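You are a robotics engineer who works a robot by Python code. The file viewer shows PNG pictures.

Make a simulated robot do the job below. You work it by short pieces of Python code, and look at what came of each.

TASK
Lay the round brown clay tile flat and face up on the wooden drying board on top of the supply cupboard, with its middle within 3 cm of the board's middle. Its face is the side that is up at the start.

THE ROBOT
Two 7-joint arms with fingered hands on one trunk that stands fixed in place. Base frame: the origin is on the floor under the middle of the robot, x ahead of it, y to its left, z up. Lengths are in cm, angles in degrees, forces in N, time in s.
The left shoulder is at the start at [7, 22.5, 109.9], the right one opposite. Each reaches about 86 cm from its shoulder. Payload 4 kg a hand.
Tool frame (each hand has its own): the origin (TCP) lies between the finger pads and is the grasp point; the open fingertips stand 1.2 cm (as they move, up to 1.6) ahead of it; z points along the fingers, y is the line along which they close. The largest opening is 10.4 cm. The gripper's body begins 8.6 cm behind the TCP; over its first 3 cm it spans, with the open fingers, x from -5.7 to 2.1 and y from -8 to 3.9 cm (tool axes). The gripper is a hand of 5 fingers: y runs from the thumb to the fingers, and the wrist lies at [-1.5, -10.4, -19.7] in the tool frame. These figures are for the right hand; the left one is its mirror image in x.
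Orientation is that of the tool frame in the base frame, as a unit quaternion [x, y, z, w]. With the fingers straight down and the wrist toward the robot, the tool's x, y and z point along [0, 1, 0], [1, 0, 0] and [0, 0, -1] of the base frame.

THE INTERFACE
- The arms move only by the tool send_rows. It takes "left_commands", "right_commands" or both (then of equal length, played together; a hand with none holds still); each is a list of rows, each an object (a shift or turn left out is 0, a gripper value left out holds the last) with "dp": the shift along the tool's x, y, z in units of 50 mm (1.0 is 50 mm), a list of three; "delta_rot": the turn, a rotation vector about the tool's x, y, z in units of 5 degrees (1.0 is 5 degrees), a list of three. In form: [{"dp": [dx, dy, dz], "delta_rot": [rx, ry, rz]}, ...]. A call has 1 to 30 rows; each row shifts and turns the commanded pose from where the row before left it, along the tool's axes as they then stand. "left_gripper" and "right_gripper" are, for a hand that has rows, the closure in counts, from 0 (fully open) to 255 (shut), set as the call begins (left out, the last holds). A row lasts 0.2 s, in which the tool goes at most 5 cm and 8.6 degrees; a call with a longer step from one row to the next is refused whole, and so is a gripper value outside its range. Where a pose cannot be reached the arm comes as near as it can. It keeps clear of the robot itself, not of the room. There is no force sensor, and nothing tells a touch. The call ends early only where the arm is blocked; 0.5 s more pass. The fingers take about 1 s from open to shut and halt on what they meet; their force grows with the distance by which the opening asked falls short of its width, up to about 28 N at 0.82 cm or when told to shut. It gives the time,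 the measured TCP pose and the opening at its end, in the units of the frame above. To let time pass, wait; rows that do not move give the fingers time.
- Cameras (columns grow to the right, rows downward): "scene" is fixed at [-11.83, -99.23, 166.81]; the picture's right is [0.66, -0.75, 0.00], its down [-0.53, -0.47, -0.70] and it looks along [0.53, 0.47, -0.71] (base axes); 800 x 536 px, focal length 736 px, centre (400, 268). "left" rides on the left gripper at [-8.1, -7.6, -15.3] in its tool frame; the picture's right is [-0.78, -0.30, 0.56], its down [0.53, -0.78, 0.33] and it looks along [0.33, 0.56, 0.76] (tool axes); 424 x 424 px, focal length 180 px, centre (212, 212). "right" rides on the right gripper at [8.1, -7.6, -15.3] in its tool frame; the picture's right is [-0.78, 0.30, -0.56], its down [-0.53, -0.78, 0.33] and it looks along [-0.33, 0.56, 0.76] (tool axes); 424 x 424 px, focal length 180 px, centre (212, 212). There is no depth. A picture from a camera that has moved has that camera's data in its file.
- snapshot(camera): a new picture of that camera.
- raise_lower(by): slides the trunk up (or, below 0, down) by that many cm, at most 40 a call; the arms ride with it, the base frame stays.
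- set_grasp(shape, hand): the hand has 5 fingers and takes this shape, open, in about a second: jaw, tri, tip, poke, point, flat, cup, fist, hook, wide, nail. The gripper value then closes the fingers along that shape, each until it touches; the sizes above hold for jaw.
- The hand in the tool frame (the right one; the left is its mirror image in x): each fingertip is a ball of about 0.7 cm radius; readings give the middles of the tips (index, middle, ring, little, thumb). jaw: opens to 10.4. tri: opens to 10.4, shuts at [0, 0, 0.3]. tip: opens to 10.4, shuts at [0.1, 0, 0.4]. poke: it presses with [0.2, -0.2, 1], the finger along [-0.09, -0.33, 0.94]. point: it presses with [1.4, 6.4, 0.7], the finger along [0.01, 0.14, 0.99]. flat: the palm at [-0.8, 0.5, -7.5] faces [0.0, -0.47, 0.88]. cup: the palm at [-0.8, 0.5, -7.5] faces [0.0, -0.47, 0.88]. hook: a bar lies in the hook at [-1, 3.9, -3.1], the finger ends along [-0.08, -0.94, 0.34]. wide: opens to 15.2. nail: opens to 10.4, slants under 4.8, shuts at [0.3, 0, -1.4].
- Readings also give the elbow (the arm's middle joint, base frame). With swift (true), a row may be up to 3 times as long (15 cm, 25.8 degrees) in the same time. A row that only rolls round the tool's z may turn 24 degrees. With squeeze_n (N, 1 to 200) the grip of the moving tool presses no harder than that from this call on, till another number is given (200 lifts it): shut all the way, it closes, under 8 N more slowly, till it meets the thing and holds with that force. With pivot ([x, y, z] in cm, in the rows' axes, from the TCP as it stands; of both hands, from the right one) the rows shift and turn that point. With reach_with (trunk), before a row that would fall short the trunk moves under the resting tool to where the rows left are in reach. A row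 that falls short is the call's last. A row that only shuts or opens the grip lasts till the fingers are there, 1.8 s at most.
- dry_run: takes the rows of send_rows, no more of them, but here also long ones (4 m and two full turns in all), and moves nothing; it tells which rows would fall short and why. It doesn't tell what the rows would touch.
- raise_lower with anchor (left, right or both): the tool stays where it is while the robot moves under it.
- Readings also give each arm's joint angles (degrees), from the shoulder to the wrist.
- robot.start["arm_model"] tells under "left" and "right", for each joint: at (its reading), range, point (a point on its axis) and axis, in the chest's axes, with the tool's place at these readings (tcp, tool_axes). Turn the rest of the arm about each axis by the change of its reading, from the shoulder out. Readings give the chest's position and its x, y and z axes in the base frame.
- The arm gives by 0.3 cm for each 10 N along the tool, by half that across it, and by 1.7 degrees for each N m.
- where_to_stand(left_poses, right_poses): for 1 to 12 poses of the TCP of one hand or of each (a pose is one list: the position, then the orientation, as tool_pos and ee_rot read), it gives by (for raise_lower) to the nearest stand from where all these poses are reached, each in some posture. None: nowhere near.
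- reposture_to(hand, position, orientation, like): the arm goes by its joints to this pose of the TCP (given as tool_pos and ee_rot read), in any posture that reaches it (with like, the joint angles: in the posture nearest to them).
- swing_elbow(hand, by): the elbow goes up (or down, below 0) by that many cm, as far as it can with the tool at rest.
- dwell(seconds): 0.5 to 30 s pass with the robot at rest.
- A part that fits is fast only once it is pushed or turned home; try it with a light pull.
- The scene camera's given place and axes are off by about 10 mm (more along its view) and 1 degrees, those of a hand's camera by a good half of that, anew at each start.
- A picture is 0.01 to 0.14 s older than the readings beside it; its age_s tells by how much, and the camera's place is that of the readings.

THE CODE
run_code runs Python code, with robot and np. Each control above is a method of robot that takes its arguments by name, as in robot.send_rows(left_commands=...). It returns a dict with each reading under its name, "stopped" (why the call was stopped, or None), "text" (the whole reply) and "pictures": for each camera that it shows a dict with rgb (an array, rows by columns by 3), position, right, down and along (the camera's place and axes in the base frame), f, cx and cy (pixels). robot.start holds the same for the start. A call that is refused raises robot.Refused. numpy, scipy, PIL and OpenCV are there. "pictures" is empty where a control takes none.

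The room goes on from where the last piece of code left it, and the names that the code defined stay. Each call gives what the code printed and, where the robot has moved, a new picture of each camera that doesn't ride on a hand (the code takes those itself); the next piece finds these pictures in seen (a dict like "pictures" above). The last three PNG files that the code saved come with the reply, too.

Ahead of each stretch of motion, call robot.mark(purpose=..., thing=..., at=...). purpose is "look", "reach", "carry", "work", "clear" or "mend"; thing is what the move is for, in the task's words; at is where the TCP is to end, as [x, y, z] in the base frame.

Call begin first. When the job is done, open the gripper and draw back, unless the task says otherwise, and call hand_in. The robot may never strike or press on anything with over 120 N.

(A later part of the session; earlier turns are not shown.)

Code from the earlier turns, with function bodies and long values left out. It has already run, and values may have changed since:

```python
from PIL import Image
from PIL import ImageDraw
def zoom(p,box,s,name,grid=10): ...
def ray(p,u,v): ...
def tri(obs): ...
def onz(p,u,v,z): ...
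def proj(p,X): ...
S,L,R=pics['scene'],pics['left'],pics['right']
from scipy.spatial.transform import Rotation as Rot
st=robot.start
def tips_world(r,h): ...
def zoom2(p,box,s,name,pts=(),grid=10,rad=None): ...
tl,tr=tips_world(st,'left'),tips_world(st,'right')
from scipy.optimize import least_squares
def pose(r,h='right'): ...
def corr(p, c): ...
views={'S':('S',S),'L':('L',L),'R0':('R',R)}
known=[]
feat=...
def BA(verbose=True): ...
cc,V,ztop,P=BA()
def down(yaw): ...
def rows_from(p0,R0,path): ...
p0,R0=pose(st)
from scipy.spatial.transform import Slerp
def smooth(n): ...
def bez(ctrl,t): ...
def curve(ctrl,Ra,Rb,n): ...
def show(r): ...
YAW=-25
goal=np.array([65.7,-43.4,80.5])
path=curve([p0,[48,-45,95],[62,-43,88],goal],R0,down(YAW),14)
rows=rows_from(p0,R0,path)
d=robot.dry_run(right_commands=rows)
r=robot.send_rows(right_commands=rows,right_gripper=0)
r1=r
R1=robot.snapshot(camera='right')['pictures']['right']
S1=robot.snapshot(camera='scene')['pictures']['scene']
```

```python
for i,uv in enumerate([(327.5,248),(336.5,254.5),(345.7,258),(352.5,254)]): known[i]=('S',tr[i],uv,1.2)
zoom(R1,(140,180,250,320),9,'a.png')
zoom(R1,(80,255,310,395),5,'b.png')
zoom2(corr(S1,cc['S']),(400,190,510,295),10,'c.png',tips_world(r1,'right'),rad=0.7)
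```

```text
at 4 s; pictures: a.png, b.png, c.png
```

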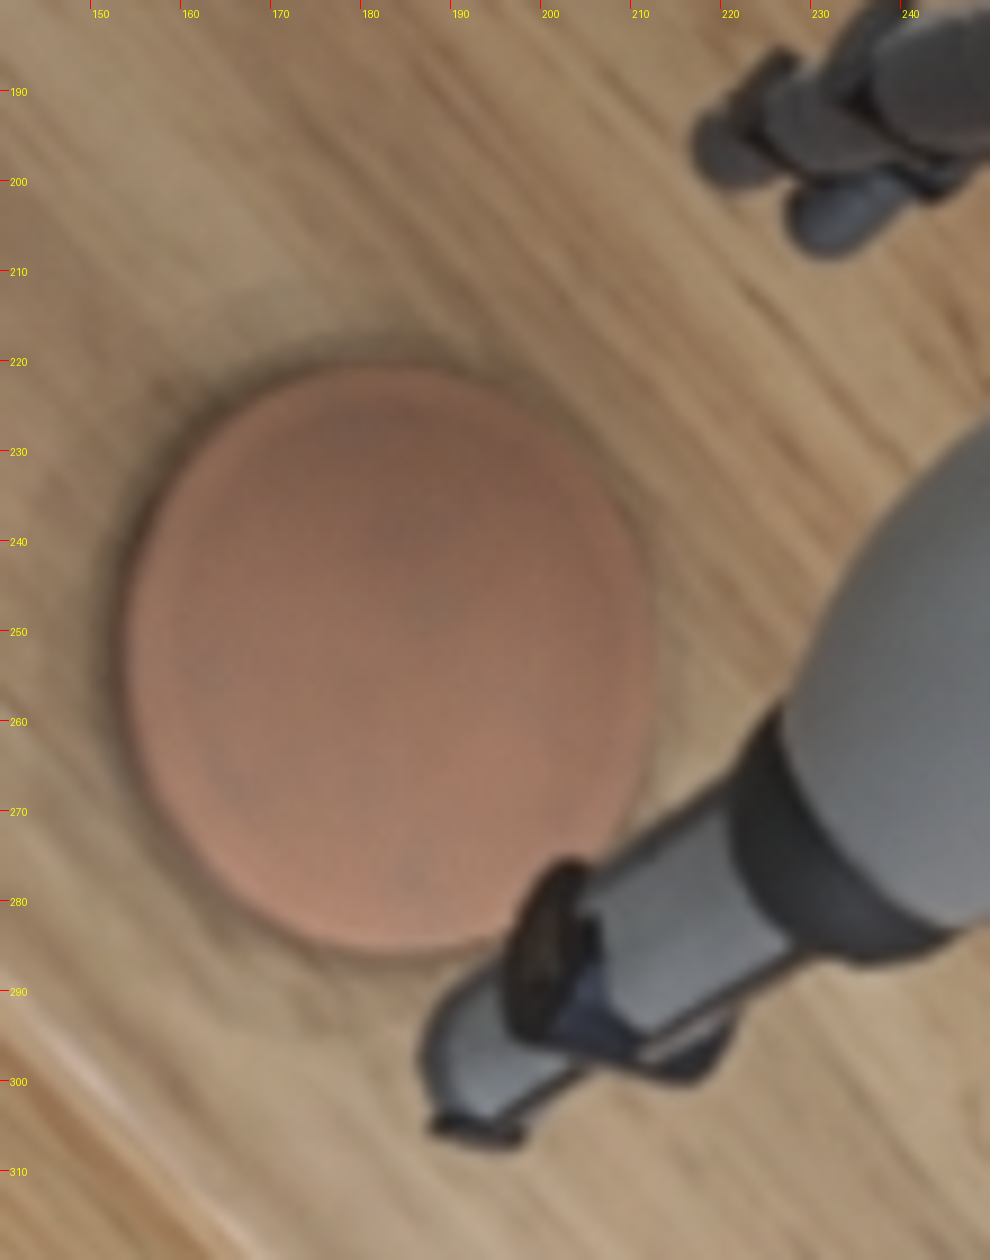

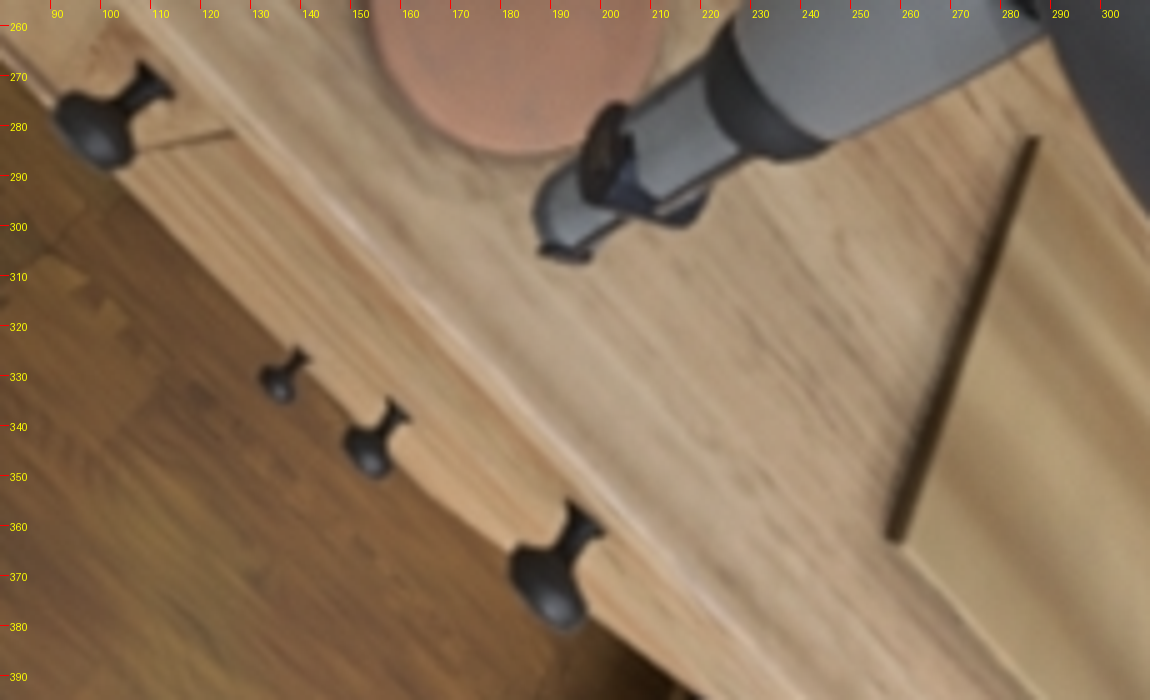

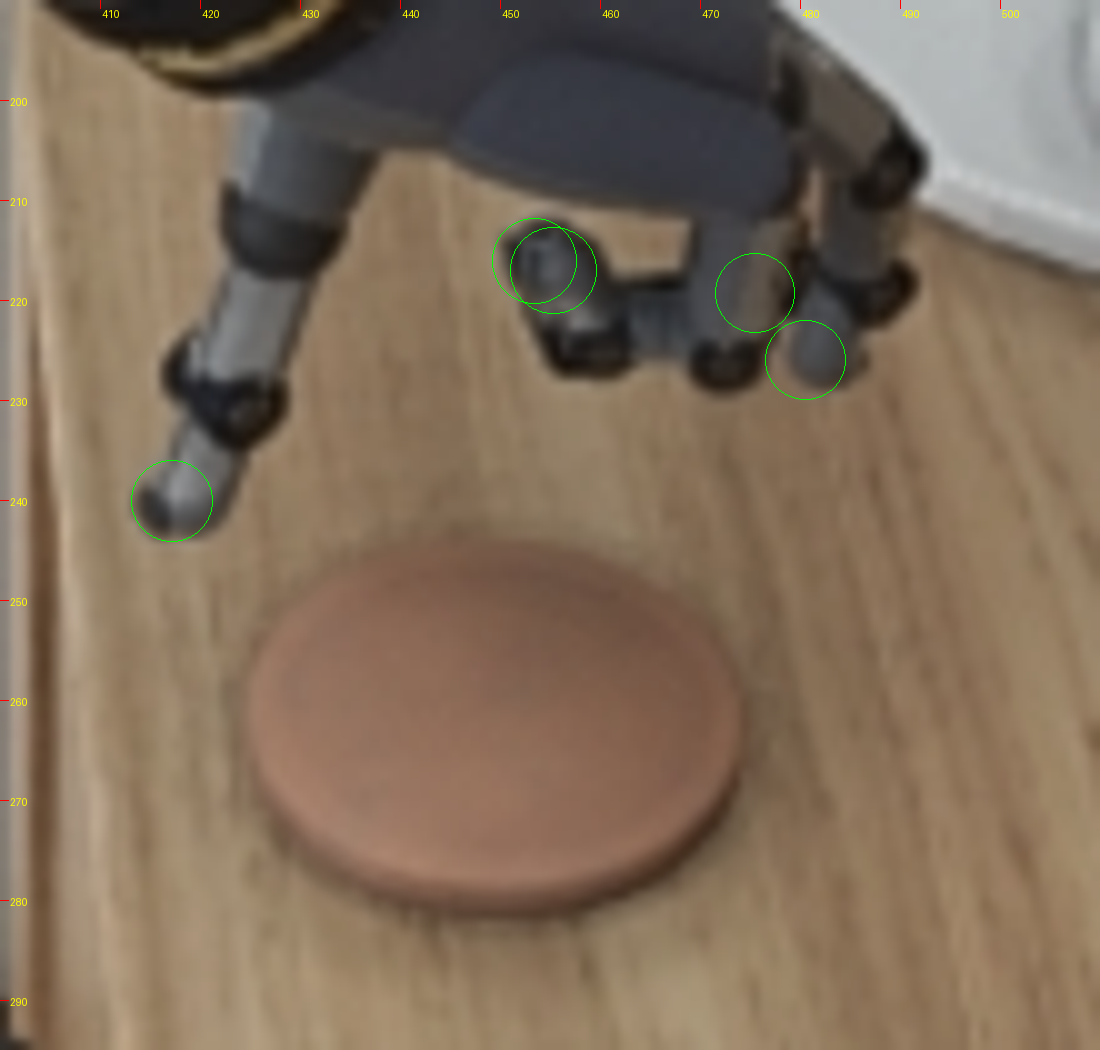

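```python
import cv2
from scipy.ndimage import map_coordinates,gaussian_filter
views['R1']=('R',R1)
t1=tips_world(r1,'right')
known+= [('S',t1[4],(418.3,239.7),1.0),('S',t1[1],(482,225.3),1.0),('R1',t1[0],(221.2,196.7),1.0),('R1',t1[1],(231.7,204.3),1.0)]
feat['b1'][1].append(('R1',260.7,363.5));feat['b2'][1].append(('R1',288,282.5))
for k,uv in dict(knob=(98.8,280.5),knob2=(189.6,372),knob3=(153.3,345),knob4=(135.5,331.3)).items(): feat[k][1].append(('R1',)+uv)
feat['spot']=('top',[('L',260.5,107.5),('R0',168,82),('R1',24.3,61.3)])
def rim(p,c,r0,r1_,angs):
    a=p['rgb'].astype(float)
    red=gaussian_filter((a[...,0]-a[...,1])/(a.sum(2)+1),0.7)
    out=[]
    for t in np.radians(angs):
        rr=np.arange(r0,r1_,0.1);u=c[0]+rr*np.cos(t);v=c[1]+rr*np.sin(t)
        s=map_coordinates(red,[v-.5,u-.5],order=3);g=np.gradient(s);i=np.argmin(g)
        out.append((u[i],v[i]))
    return np.array(out)
e1=rim(R1,(183,252),24,38,np.r_[75:390:10])
def circ(Q):
    s=least_squares(lambda x:np.linalg.norm(Q[:,:2]-x[:2],axis=1)-x[2],np.r_[Q[:,:2].mean(0),4.5],loss='soft_l1',f_scale=.05)
    return s.x,np.std(s.fun)
for it in range(2):
    Vr=corr(R1,cc['R'])
    x,sd=circ(np.array([onz(Vr,u,v,P['tile'][2]) for u,v in e1]))
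    uv=proj(Vr,[x[0],x[1],P['tile'][2]]);print(x,sd,uv)
    feat['tile']=('tile',[('S',449.4,261.3),('R0',196,159),('R1',uv[0],uv[1])])
    cc,V,ztop,P=BA(it==1)
print([ (v,(proj(V[v],X)-uv).round(1).tolist()) for v,X,uv,s in known])
print('circle',circ(np.array([onz(V['R1'],u,v,P['tile'][2]-0.2) for u,v in e1])))
print('scene dia',np.linalg.norm(onz(V['S'],424.7,261,P['tile'][2])-onz(V['S'],474.3,262,P['tile'][2])))
# thickness of tile and board
def height(p,top,bot,zt):
    X=onz(p,*top,zt)
    s=least_squares(lambda h:proj(p,X-[0,0,h[0]])-bot,[.7]);return s.x[0]
print('tile th',height(V['S'],(450.5,278.3),(450.3,281.8),P['tile'][2]))
print('board th',height(V['S'],(500,434.3),(499.6,437.2),P['b1'][2]),height(V['R1'],(260.7,363.5),(257.2,361.8),P['b1'][2]))
print('board mid',np.mean([P[k] for k in ['b1','b2','b3','b4']],0))
```

```text
[ 65.76721203 -43.91374317   4.62107098] 0.09458209643614052 [185.77910124 251.35221844]
[ 65.68182482 -43.74356166   4.64236466] 0.09440453254615722 [185.76633131 251.35482411]
cost 10.908731518637108 top z 71.96645439268356 +- 0.14717016611148956
S [0.59 0.05 0.67 0.08 0.26 0.45]
L [ 0.15  0.22  0.33 -0.14 -0.07  0.78]
R [-0.14  0.63 -0.46 -0.02 -0.07  0.26]
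farcorner [90.32 -9.34 71.96] [[0.0, 0.2], [0.0, -0.4], [-0.3, -0.3]]
tile [ 65.68 -43.73  72.87] [[-0.0, 0.2], [0.2, -0.1], [-0.1, -0.0]]
b1 [ 50.1  -55.44  72.69] [[0.2, -0.0], [-0.0, 0.1], [-0.2, 0.1]]
b2 [ 60.46 -65.84  72.65] [[-0.3, 0.1], [0.3, -0.3]]
b3 [ 48.63 -77.74  72.67] [[0.0, -0.0]]
b4 [ 38.15 -67.18  72.67] [[0.0, -0.0]]
knob [ 62.9  -34.68  57.8 ] [[0.6, -0.2], [-0.2, 0.2], [-0.0, 0.0], [0.0, 0.4]]
knob2 [ 46.65 -50.77  59.29] [[0.4, -0.1], [0.1, 0.1], [-0.3, 0.2]]
knob3 [ 46.72 -50.66  38.22] [[0.0, 0.0], [0.1, -0.1], [-0.1, 0.1]]
knob4 [ 46.87 -50.62  17.37] [[-0.2, 0.1], [0.6, -0.3], [-0.0, -0.0]]
hub [ 86.58 -46.19  98.49] [[-0.0, -0.0], [-0.0, 0.1]]
spot [ 88.83 -22.18  71.97] [[0.3, 0.3], [0.2, 0.2], [-0.0, -0.2]]
[('S', [-0.6, 0.6]), ('S', [0.2, -0.2]), ('S', [0.6, 0.8]), ('S', [-0.0, 0.3]), ('S', [0.2, -0.7]), ('S', [-1.0, 0.0]), ('S', [-0.5, -0.1]), ('S', [0.2, -0.3]), ('S', [0.8, -1.1]), ('R0', [-0.2, 0.4]), ('R0', [-0.3, -0.3]), ('R0', [0.0, 0.9]), ('R0', [-0.4, 0.7]), ('R0', [1.4, -1.6]), ('S', [-0.5, -0.3]), ('S', [-0.7, -0.2]), ('R1', [0.1, -0.0]), ('R1', [-0.4, 0.2])]
circle (array([ 65.71861053, -43.84139051,   4.68273689]), np.float64(0.09522395438378652))
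scene dia 8.937054880997323
tile th 0.8921290294326228
board th 0.7787188789011502 0.6969312614243602
board mid [ 49.33481888 -66.55302443  72.66747212]
at 4 s; pictures: none, as the robot has not moved
```

```python
man=[(154,252),(212.7,250),(183,220.3),(183,285.4),(162,229),(205,231),(161.7,274.3),(208.2,272),(170,281.8),(196,223.6),(156,240),(170,223)]
x,sd=circ(np.array([onz(V['R1'],u,v,ztop+.8) for u,v in man]));print(x,sd)
ring=[np.array([x[0]+x[2]*np.cos(t),x[1]+x[2]*np.sin(t),ztop+.8]) for t in np.radians(np.arange(0,360,15))]
zoom2(V['R1'],(140,205,230,300),10,'a.png',ring)
im=Image.open('a.png');d=ImageDraw.Draw(im)
for u,v in e1: d.ellipse([(u-140)*10-2,(v-205)*10-2,(u-140)*10+2,(v-205)*10+2],fill=(0,0,255))
im.save('a.png')
zoom2(V['S'],(415,235,485,290),14,'b.png',ring)
zoom2(V['R0'],(175,140,215,180),20,'c.png',ring)
```

```text
[ 65.77828516 -43.8779231    4.53293893] 0.02706130996130578
at 4 s; pictures: a.png, b.png, c.png
```

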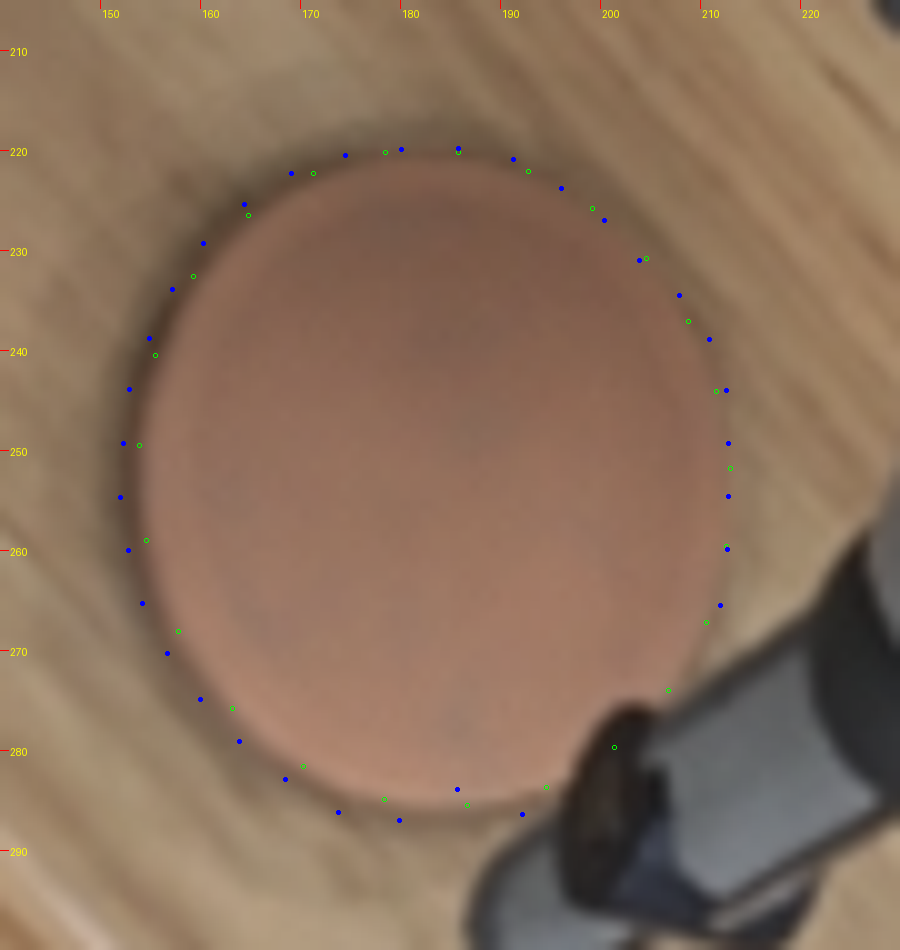

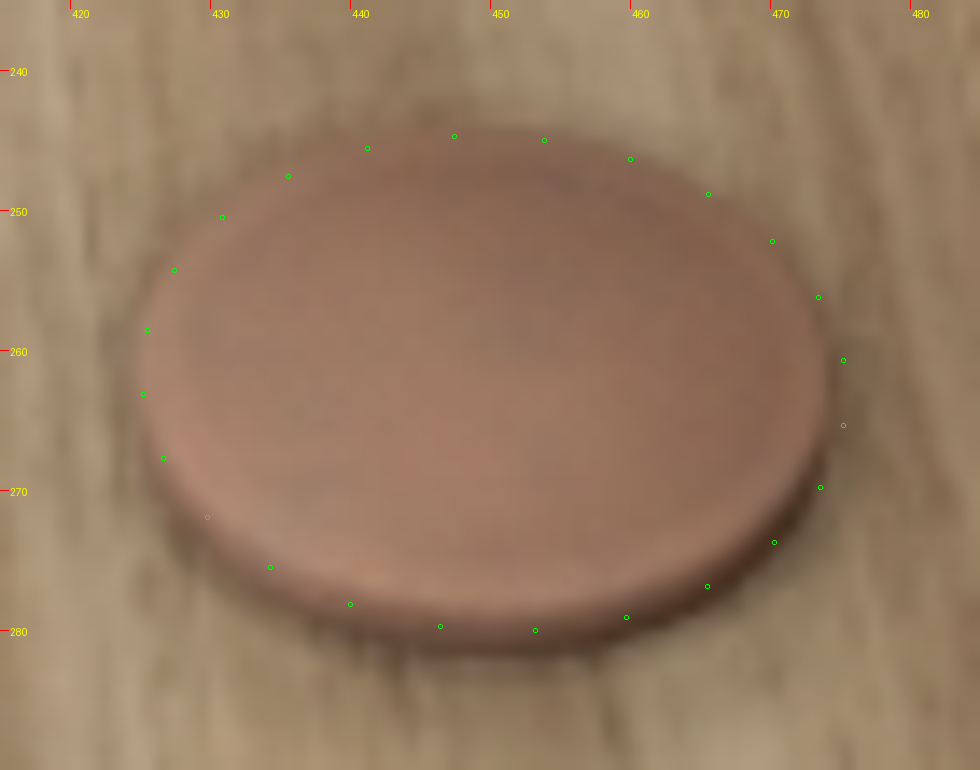

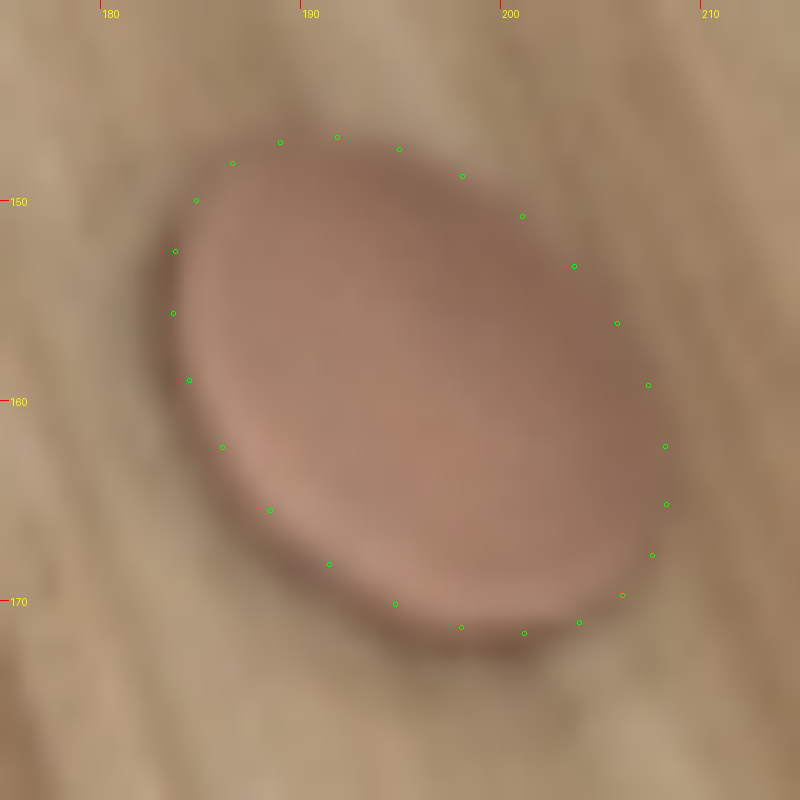

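```python
pc,Rc=pose(r1)
Rg=down(YAW)*Rot.from_euler('x',-1.0,degrees=True)
print('tip heights rel. TCP',Rg.apply(np.array(r1['right_fingertips'])[[0,1,4]])[:,2])
g=np.array([65.84,-43.86,73.2])
path=curve([pc,[g[0],g[1],77],[g[0],g[1],74.2],g],down(YAW),Rg,8)
rows=rows_from(pc,down(YAW),path)
print(robot.dry_run(right_commands=rows)['text'])
robot.mark(purpose='reach',thing='round brown clay tile',at=g.tolist())
r2=robot.send_rows(right_commands=rows);show(r2)
print(tips_world(r2,'right').round(2))
R2=robot.snapshot(camera='right')['pictures']['right']
S2=robot.snapshot(camera='scene')['pictures']['scene']
zoom2(corr(R2,cc['R']),(140,170,290,320),7,'a.png',ring)
zoom2(corr(S2,cc['S']),(400,210,500,300),11,'b.png',tips_world(r2,'right')[[0,1,4]],rad=.7)
```

```text
tip heights rel. TCP [-0.16978206 -0.3283615  -0.26486459]
right hand would fall short: row 3, 4, 5, 6, 7 (row 3: joint 1, 2 at its end (1 is at the shoulder); short by 0.5 cm and 0.0 degrees; another posture of the arm reaches the last pose; with reach_with the robot looks for a place from which the rows are in reach)
right fingertips at the last pose, as now bent (base frame): [[71.7, -45.4, 73.1], [71.1, -47.1, 73.0], [64.3, -45.7, 78.7], [63.6, -46.6, 79.4], [60.7, -41.3, 72.9]]
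{'stopped': None, 'time': 5.1, 'right_tool_pos': [65.91, -43.66, 77.98], 'right_ee_rot': [0.843, 0.537, 0.002, 0.001], 'right_opening': 10.2, 'right_shape': 'tri', 'right_fingertips': [[0.88, 5.74, 0.27], [-0.89, 5.82, 0.43], [-2.53, -0.69, -5.46], [-3.52, -0.89, -6.1], [-0.01, -6.01, 0.16]], 'right_joint angles': [-66.2, 146.4, 12.6, 74.7, 81.9, -18.4, 82.0], 'right_elbow': [33.13, -40.09, 119.04], 'chest position': [0.08, 0.02, 109.69]}
[[ 71.49 -45.29  77.73]
 [ 70.81 -46.93  77.57]
 [ 64.19 -45.66  83.43]
 [ 63.59 -46.48  84.07]
 [ 60.46 -41.13  77.8 ]]
at 5 s; pictures: scene, a.png, b.png
```

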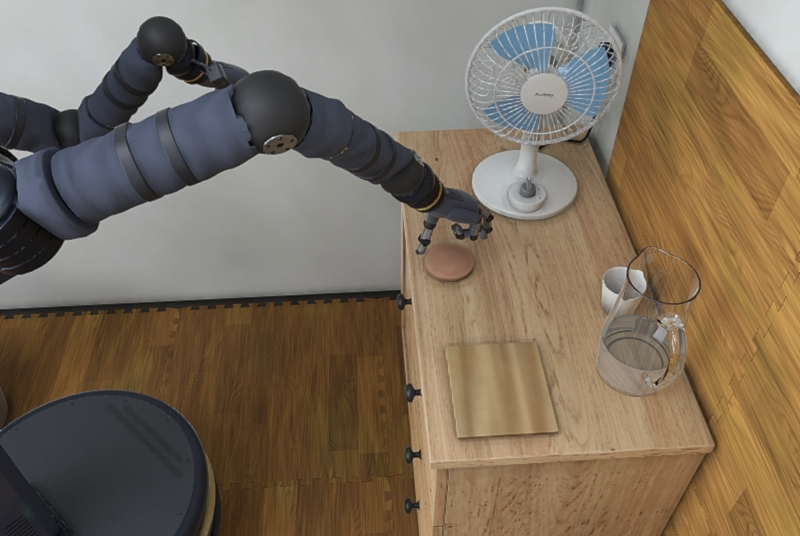

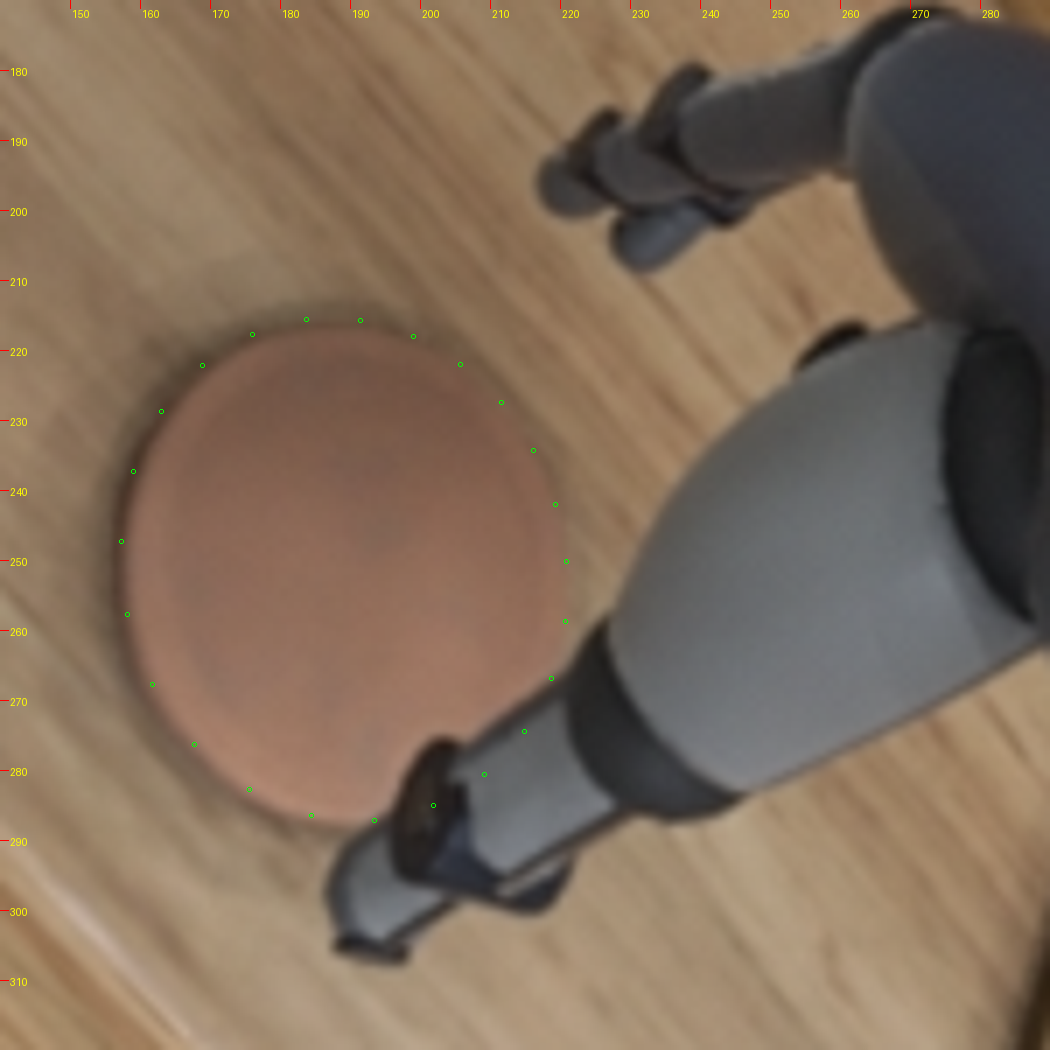

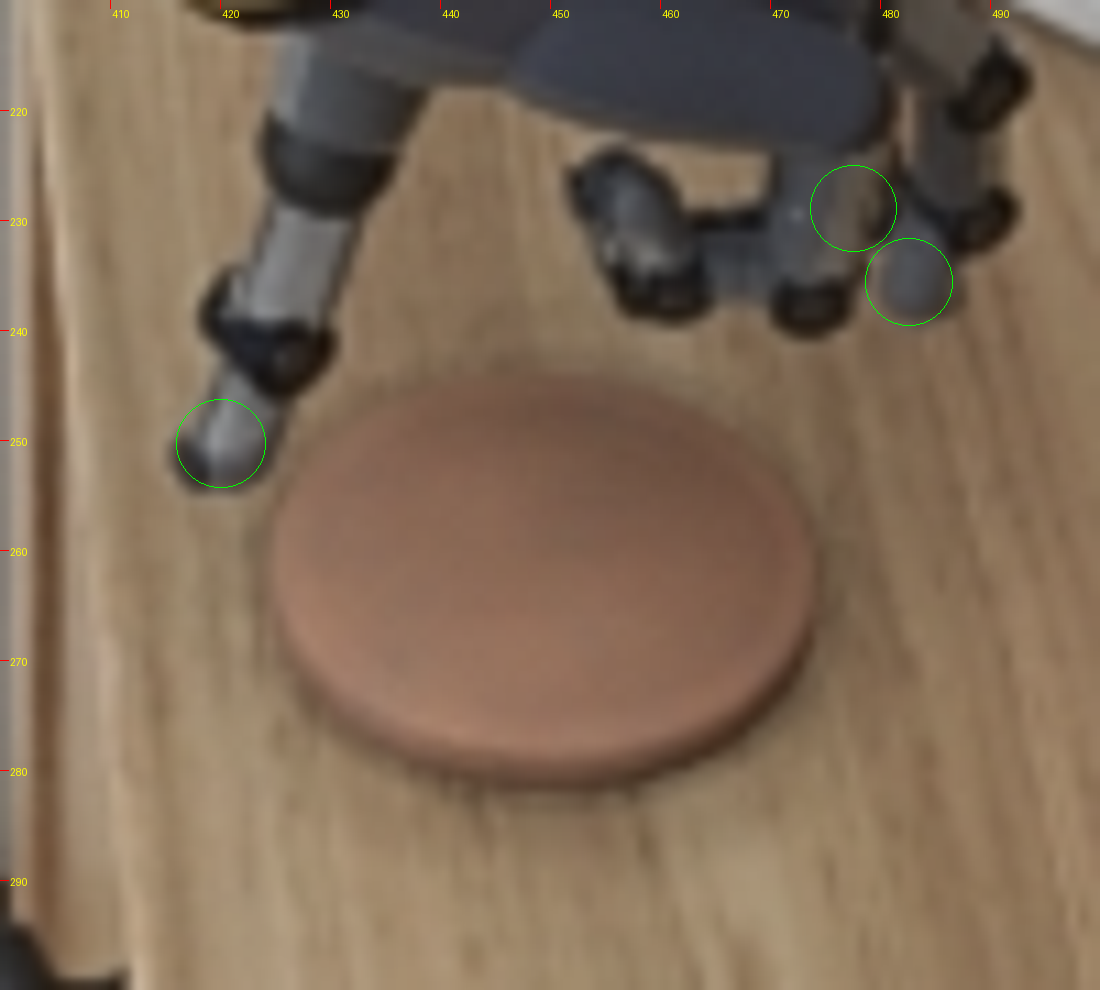

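```python
print(r2['text'])
pc,Rc=pose(r2)
B=np.mean([P[k] for k in ['b1','b2','b3','b4']],0)
def rest(dz,yaw2,anch=True):
    o=np.array([0,0,dz]);Rb=down(yaw2)*Rot.from_euler('x',-1.0,degrees=True)
    path=[]
    if anch: path+=[(pc+o,Rc)]
    path+=[(g+o,Rg),(g+o+[0,0,4],Rg),(np.array([B[0],B[1],77.5])+o,Rb),(np.array([B[0],B[1],73.8])+o,Rb),(np.array([B[0]-5,B[1]+6,88])+o,Rb)]
    return robot.dry_run(right_commands=rows_from(pc,Rc,path))['text']
for dz,an in ((4.8,False),(8,True),(12,True)):
    for y2 in (-25,-45): print(dz,y2,rest(dz,y2,an).split('\n')[0])
```

```text
time: 5.1
left_tool_pos: [53.13, -5.32, 91.58]
left_ee_rot: [0.707, 0.707, 0.0, 0.0]
left_opening: 10.36
left_shape: jaw
left_fingertips: [[-0.67, 5.76, 0.27], [1.05, 5.92, 0.42], [2.82, 6.03, 0.01], [4.21, 5.72, -1.89], [-0.06, -5.92, 0.19]]
left_joint angles: [49.7, -8.5, -42.5, 99.6, 2.6, -114.7, 44.3]
left_elbow: [32.77, 16.31, 89.76]
right_tool_pos: [65.91, -43.66, 77.98]
right_ee_rot: [0.843, 0.537, 0.002, 0.001]
right_opening: 10.2
right_shape: tri
right_fingertips: [[0.88, 5.74, 0.27], [-0.89, 5.82, 0.43], [-2.53, -0.69, -5.46], [-3.52, -0.89, -6.1], [-0.01, -6.01, 0.16]]
right_joint angles: [-66.2, 146.4, 12.6, 74.7, 81.9, -18.4, 82.0]
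right_elbow: [33.13, -40.09, 119.04]
right hand out of reach, approached as far as the arm can: row 3 (row 3: joint 1, 2 at its end (1 is at the shoulder); short by 0.6 cm and 0.0 degrees)
right joints allow a turn about the tool's z of: [0.0, -10.0]
trunk travel left (down, up): [-59.4, 34.6]
chest position: [0.08, 0.02, 109.69]
chest axes: [[1.0, 0.0, -0.0002], [0.0, 1.0, 0.0005], [0.0002, -0.0005, 1.0]]
4.8 -25 every row is in reach
4.8 -45 every row is in reach
8 -25 every row is in reach
8 -45 every row is in reach
12 -25 every row is in reach
12 -45 every row is in reach
at 5 s; pictures: scene
```

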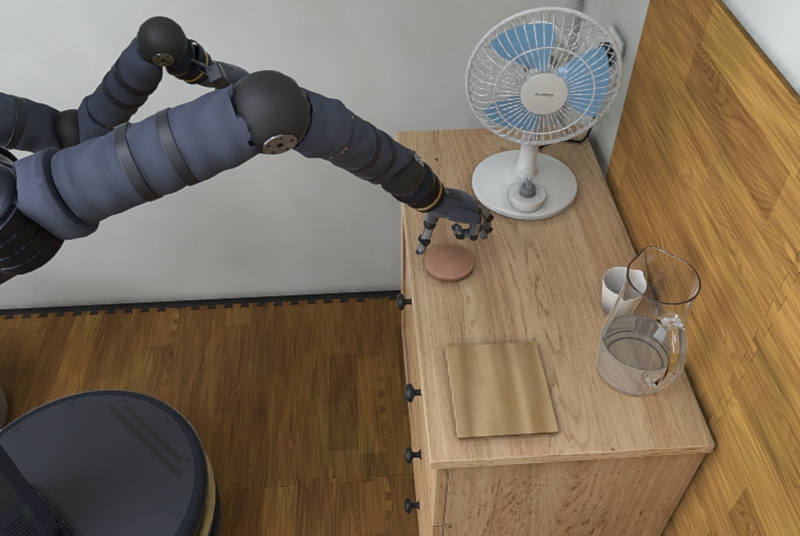

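```python
robot.mark(purpose='reach',thing='round brown clay tile',at=g.tolist())
r3=robot.raise_lower(by=-10,anchor='right');show(r3)
pc,Rc=pose(r3)
g=np.array([65.8,-43.85,73.2])
path=curve([pc,[g[0],g[1],75.5],[g[0],g[1],73.9],g],Rc,Rg,7)
rows=rows_from(pc,Rc,path)
t=robot.dry_run(right_commands=rows)['text'];print(t)
if t.startswith('every row'):
    r4=robot.send_rows(right_commands=rows);show(r4)
    print(tips_world(r4,'right').round(2))
    R4=robot.snapshot(camera='right')['pictures']['right']
    S4=robot.snapshot(camera='scene')['pictures']['scene']
    zoom2(corr(R4,cc['R']),(140,170,290,320),7,'a.png',ring)
    zoom2(corr(S4,cc['S']),(400,210,500,300),11,'b.png',tips_world(r4,'right')[[0,1,4]],rad=.7)
```

```text
{'stopped': None, 'time': 7.3, 'right_tool_pos': [65.99, -43.74, 78.1], 'right_ee_rot': [0.843, 0.537, 0.002, 0.001], 'right_opening': 10.2, 'right_shape': 'tri', 'right_fingertips': [[0.88, 5.74, 0.27], [-0.89, 5.82, 0.43], [-2.53, -0.69, -5.46], [-3.62, -0.93, -6.16], [-0.01, -6.01, 0.16]], 'right_joint angles': [-53.5, 142.8, 15.1, 78.7, 95.6, -27.8, 63.6], 'right_elbow': [29.69, -42.07, 114.55], 'chest position': [-0.02, -0.01, 100.18]}
every row is in reach
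right fingertips at the last pose, as now bent (base frame): [[71.4, -45.4, 73.0], [70.7, -47.1, 72.9], [64.0, -45.7, 78.6], [63.3, -46.6, 79.2], [60.3, -41.2, 72.8]]
{'stopped': None, 'time': 9.2, 'right_tool_pos': [65.77, -43.77, 73.08], 'right_ee_rot': [0.843, 0.538, 0.006, 0.008], 'right_opening': 10.2, 'right_shape': 'tri', 'right_fingertips': [[0.88, 5.74, 0.27], [-0.89, 5.82, 0.43], [-2.53, -0.69, -5.46], [-3.62, -0.93, -6.16], [-0.01, -6.01, 0.16]], 'right_joint angles': [-60.3, 140.7, 19.0, 78.7, 81.4, -26.8, 74.9], 'right_elbow': [30.41, -42.62, 110.77], 'chest position': [-0.07, 0.07, 99.89]}
[[ 71.35 -45.39  72.93]
 [ 70.68 -47.03  72.76]
 [ 63.98 -45.74  78.52]
 [ 63.29 -46.62  79.21]
 [ 60.32 -41.25  72.8 ]]
at 9 s; pictures: scene, a.png, b.png
```

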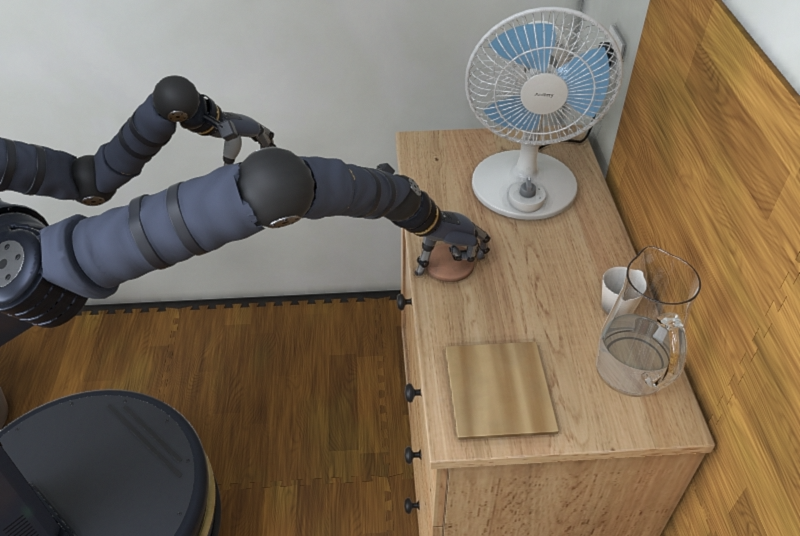

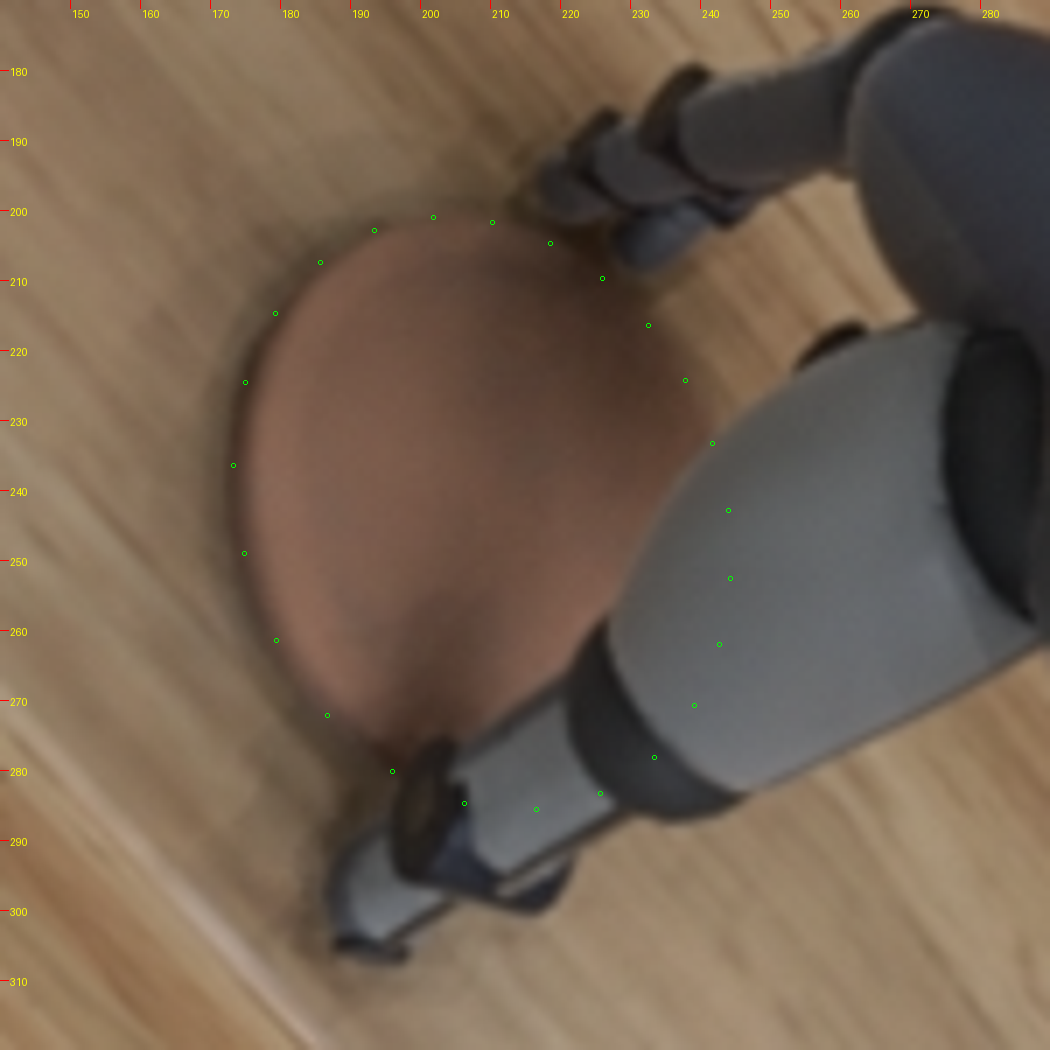

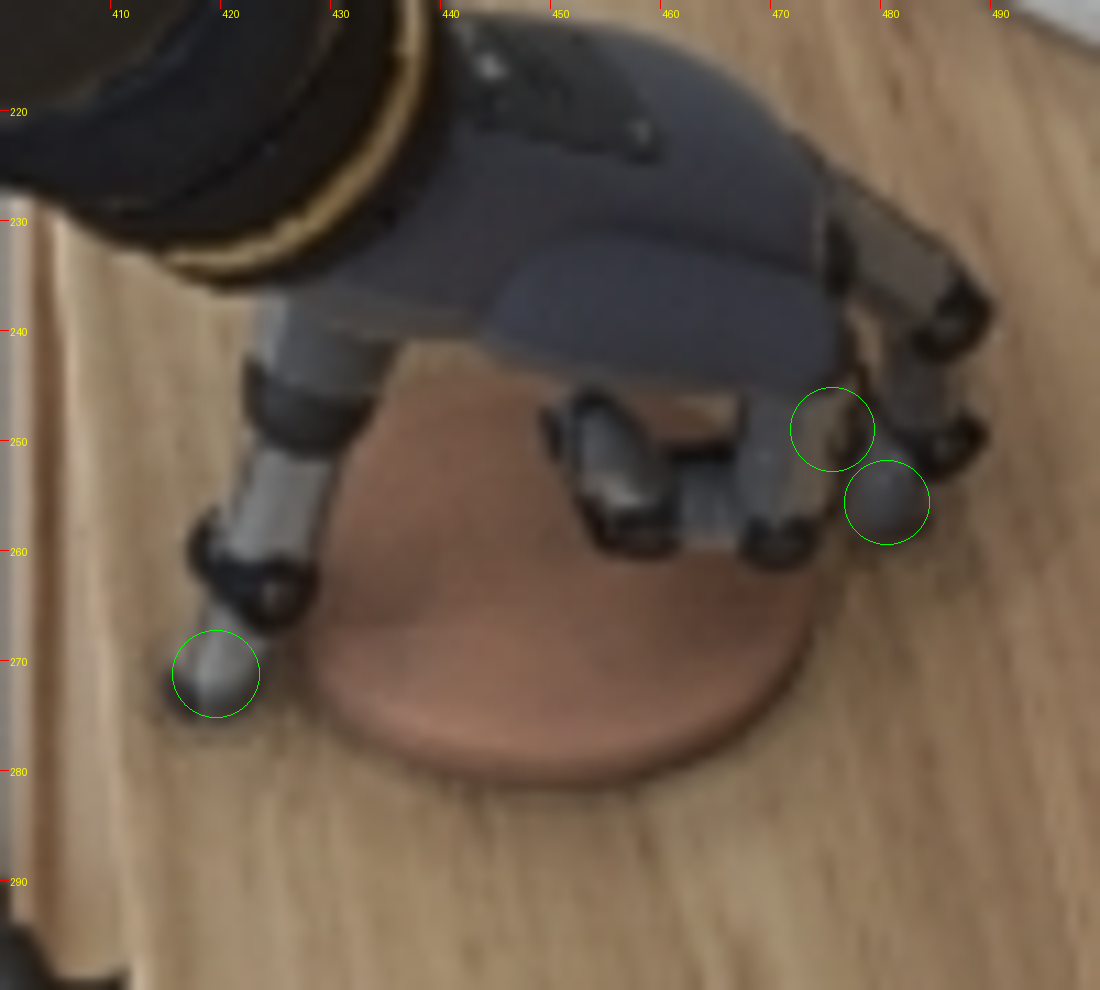

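```python
def sample(p,XY,z):
    X=np.c_[XY,np.full(len(XY),z)]-p['position']
    zz=X@p['along'];u=p['cx']+p['f']*(X@p['right'])/zz;v=p['cy']+p['f']*(X@p['down'])/zz
    gimg=p['rgb'].astype(float).mean(2)
    return map_coordinates(gimg,[v-.5,u-.5],order=1,cval=np.nan)
def ortho(p,z,x0,x1,y0,y1,s=0.1):
    gx,gy=np.meshgrid(np.arange(x0,x1,s),np.arange(y0,y1,s))
    return sample(p,np.c_[gx.ravel(),gy.ravel()],z).reshape(gx.shape)
def hp(a): 
    a=np.nan_to_num(a,nan=np.nanmean(a));return gaussian_filter(a,1.5)-gaussian_filter(a,8)
V1,V4=corr(R1,cc['R']),corr(R4,cc['R'])
for box in [(72,80,-41,-33),(68,74,-39,-34),(53,59,-54,-48),(76,86,-32,-26)]:
    zs=np.arange(70.5,73.5,.1)
    sc=[np.corrcoef(hp(ortho(V1,z,*box)).ravel(),hp(ortho(V4,z,*box)).ravel())[0,1] for z in zs]
    print(box,zs[np.nanargmax(sc)].round(2),np.nanmax(sc).round(2))
man4=[(175.3,240),(179.5,216.5),(193,203.3),(205,200.7),(218,203),(238.5,223),(180.5,260),(187.5,271)]
for z in (72.4,72.6,72.8,73.0):
    print(z,circ(np.array([onz(V1,u,v,z) for u,v in man]))[0].round(2),circ(np.array([onz(V4,u,v,z) for u,v in man4]))[0].round(2),onz(V['S'],449.4,261.6,z).round(2))
```

```text
(72, 80, -41, -33) 72.3 0.96
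(68, 74, -39, -34) 72.6 0.96
(53, 59, -54, -48) 72.7 0.91
(76, 86, -32, -26) 72.2 0.91
72.4 [ 65.85 -44.06   4.6 ] [ 65.94 -44.34   4.68] [ 66.05 -43.48  72.4 ]
72.6 [ 65.81 -43.96   4.57] [ 65.89 -44.19   4.62] [ 65.89 -43.6   72.6 ]
72.8 [ 65.77 -43.86   4.53] [ 65.83 -44.05   4.56] [ 65.72 -43.72  72.8 ]
73.0 [ 65.73 -43.76   4.49] [ 65.77 -43.9    4.5 ] [ 65.56 -43.84  73.  ]
at 9 s; pictures: none, as the robot has not moved
```

```python
robot.mark(purpose='reach',thing='round brown clay tile',at=[65.8,-43.8,73.1])
r5=robot.send_rows(right_commands=[{'dp':[0,0,0]}],right_gripper=255,squeeze_n=6);show(r5)
print(tips_world(r5,'right').round(2))
def look(r,boxS=(400,210,500,300),pts=()):
    Rp=robot.snapshot(camera='right')['pictures']['right']
    Sp=robot.snapshot(camera='scene')['pictures']['scene']
    zoom2(corr(Rp,cc['R']),(140,170,290,320),7,'a.png',pts)
    zoom2(corr(Sp,cc['S']),boxS,1100//(boxS[2]-boxS[0]),'b.png')
    return Rp,Sp
R5,S5=look(r5,pts=ring)
```

```text
{'stopped': None, 'time': 10.3, 'right_tool_pos': [65.8, -43.79, 73.11], 'right_ee_rot': [0.843, 0.538, 0.006, 0.008], 'right_opening': 8.34, 'right_shape': 'tri', 'right_fingertips': [[0.89, 4.85, 0.43], [-0.78, 4.68, 0.4], [-2.53, -0.69, -5.46], [-3.64, -0.88, -6.19], [-0.04, -5.19, 0.35]], 'right_joint angles': [-60.3, 140.7, 19.0, 78.6, 81.5, -26.9, 74.8], 'right_elbow': [30.41, -42.62, 110.77], 'chest position': [-0.06, 0.07, 99.89]}
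[[ 70.58 -45.03  72.78]
 [ 69.72 -46.47  72.8 ]
 [ 64.01 -45.76  78.55]
 [ 63.35 -46.68  79.28]
 [ 61.08 -41.64  72.66]]
at 10 s; pictures: scene, a.png, b.png
```

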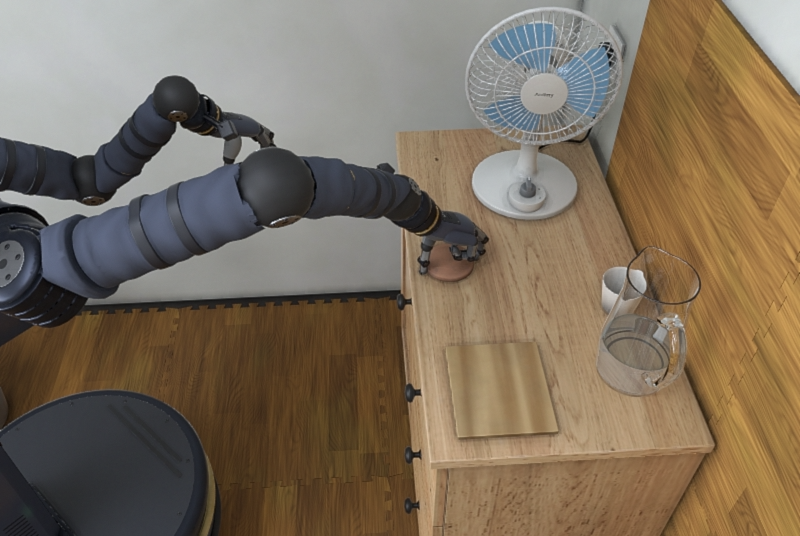

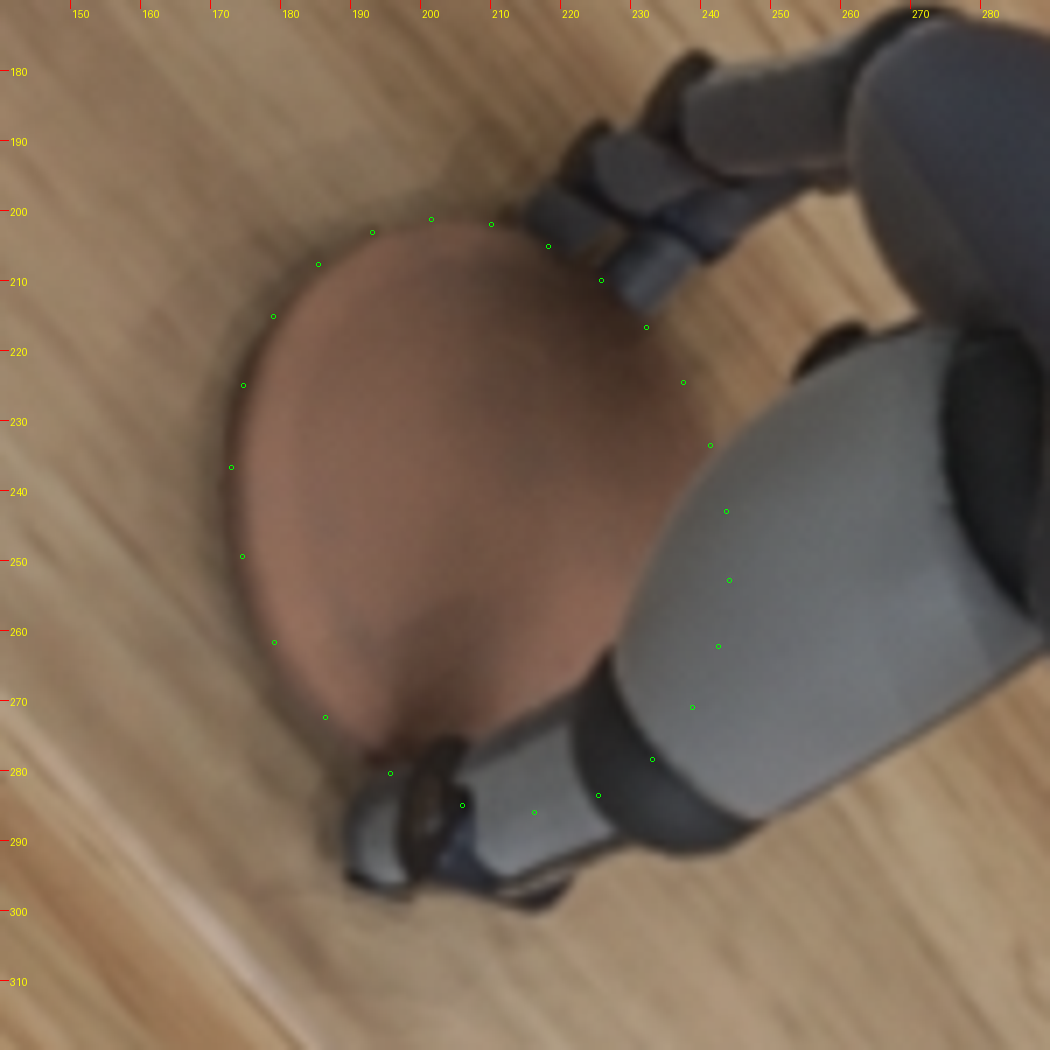

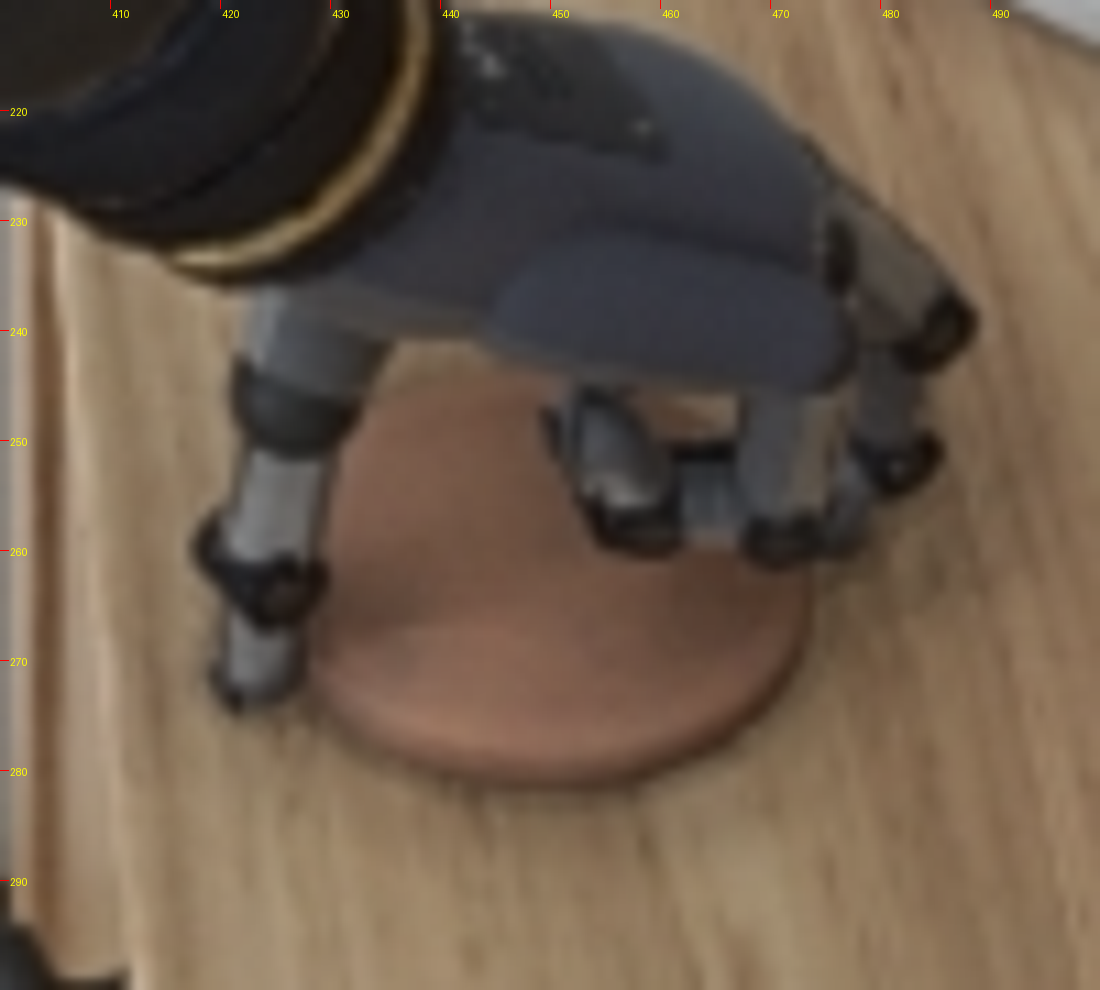

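```python
pc,Rc=pose(r5)
up=pc+[0,0,3.0]
rows=rows_from(pc,Rc,curve([pc,up],Rc,Rc,6))
t=robot.dry_run(right_commands=rows)['text'];print(t)
assert t.startswith('every row')
robot.mark(purpose='carry',thing='round brown clay tile',at=up.tolist())
r6=robot.send_rows(right_commands=rows);show(r6)
R6,S6=look(r6,pts=[x+[0,0,3] for x in ring])
```

```text
every row is in reach
right fingertips at the last pose, as now bent (base frame): [[70.6, -45.0, 75.9], [69.7, -46.5, 75.9], [64.0, -45.7, 81.6], [63.3, -46.6, 82.3], [61.0, -41.6, 75.8]]
{'stopped': None, 'time': 12.0, 'right_tool_pos': [65.73, -43.69, 76.08], 'right_ee_rot': [0.843, 0.538, 0.006, 0.008], 'right_opening': 5.22, 'right_shape': 'tri', 'right_fingertips': [[0.88, 3.38, 0.37], [-0.94, 3.24, 0.46], [-2.53, -0.69, -5.46], [-3.64, -0.82, -6.16], [-0.01, -3.26, 0.32]], 'right_joint angles': [-56.5, 139.7, 19.7, 79.6, 85.6, -29.7, 69.6], 'right_elbow': [29.4, -43.51, 112.23], 'chest position': [-0.06, 0.07, 99.89]}
at 13 s; pictures: scene, a.png, b.png
```

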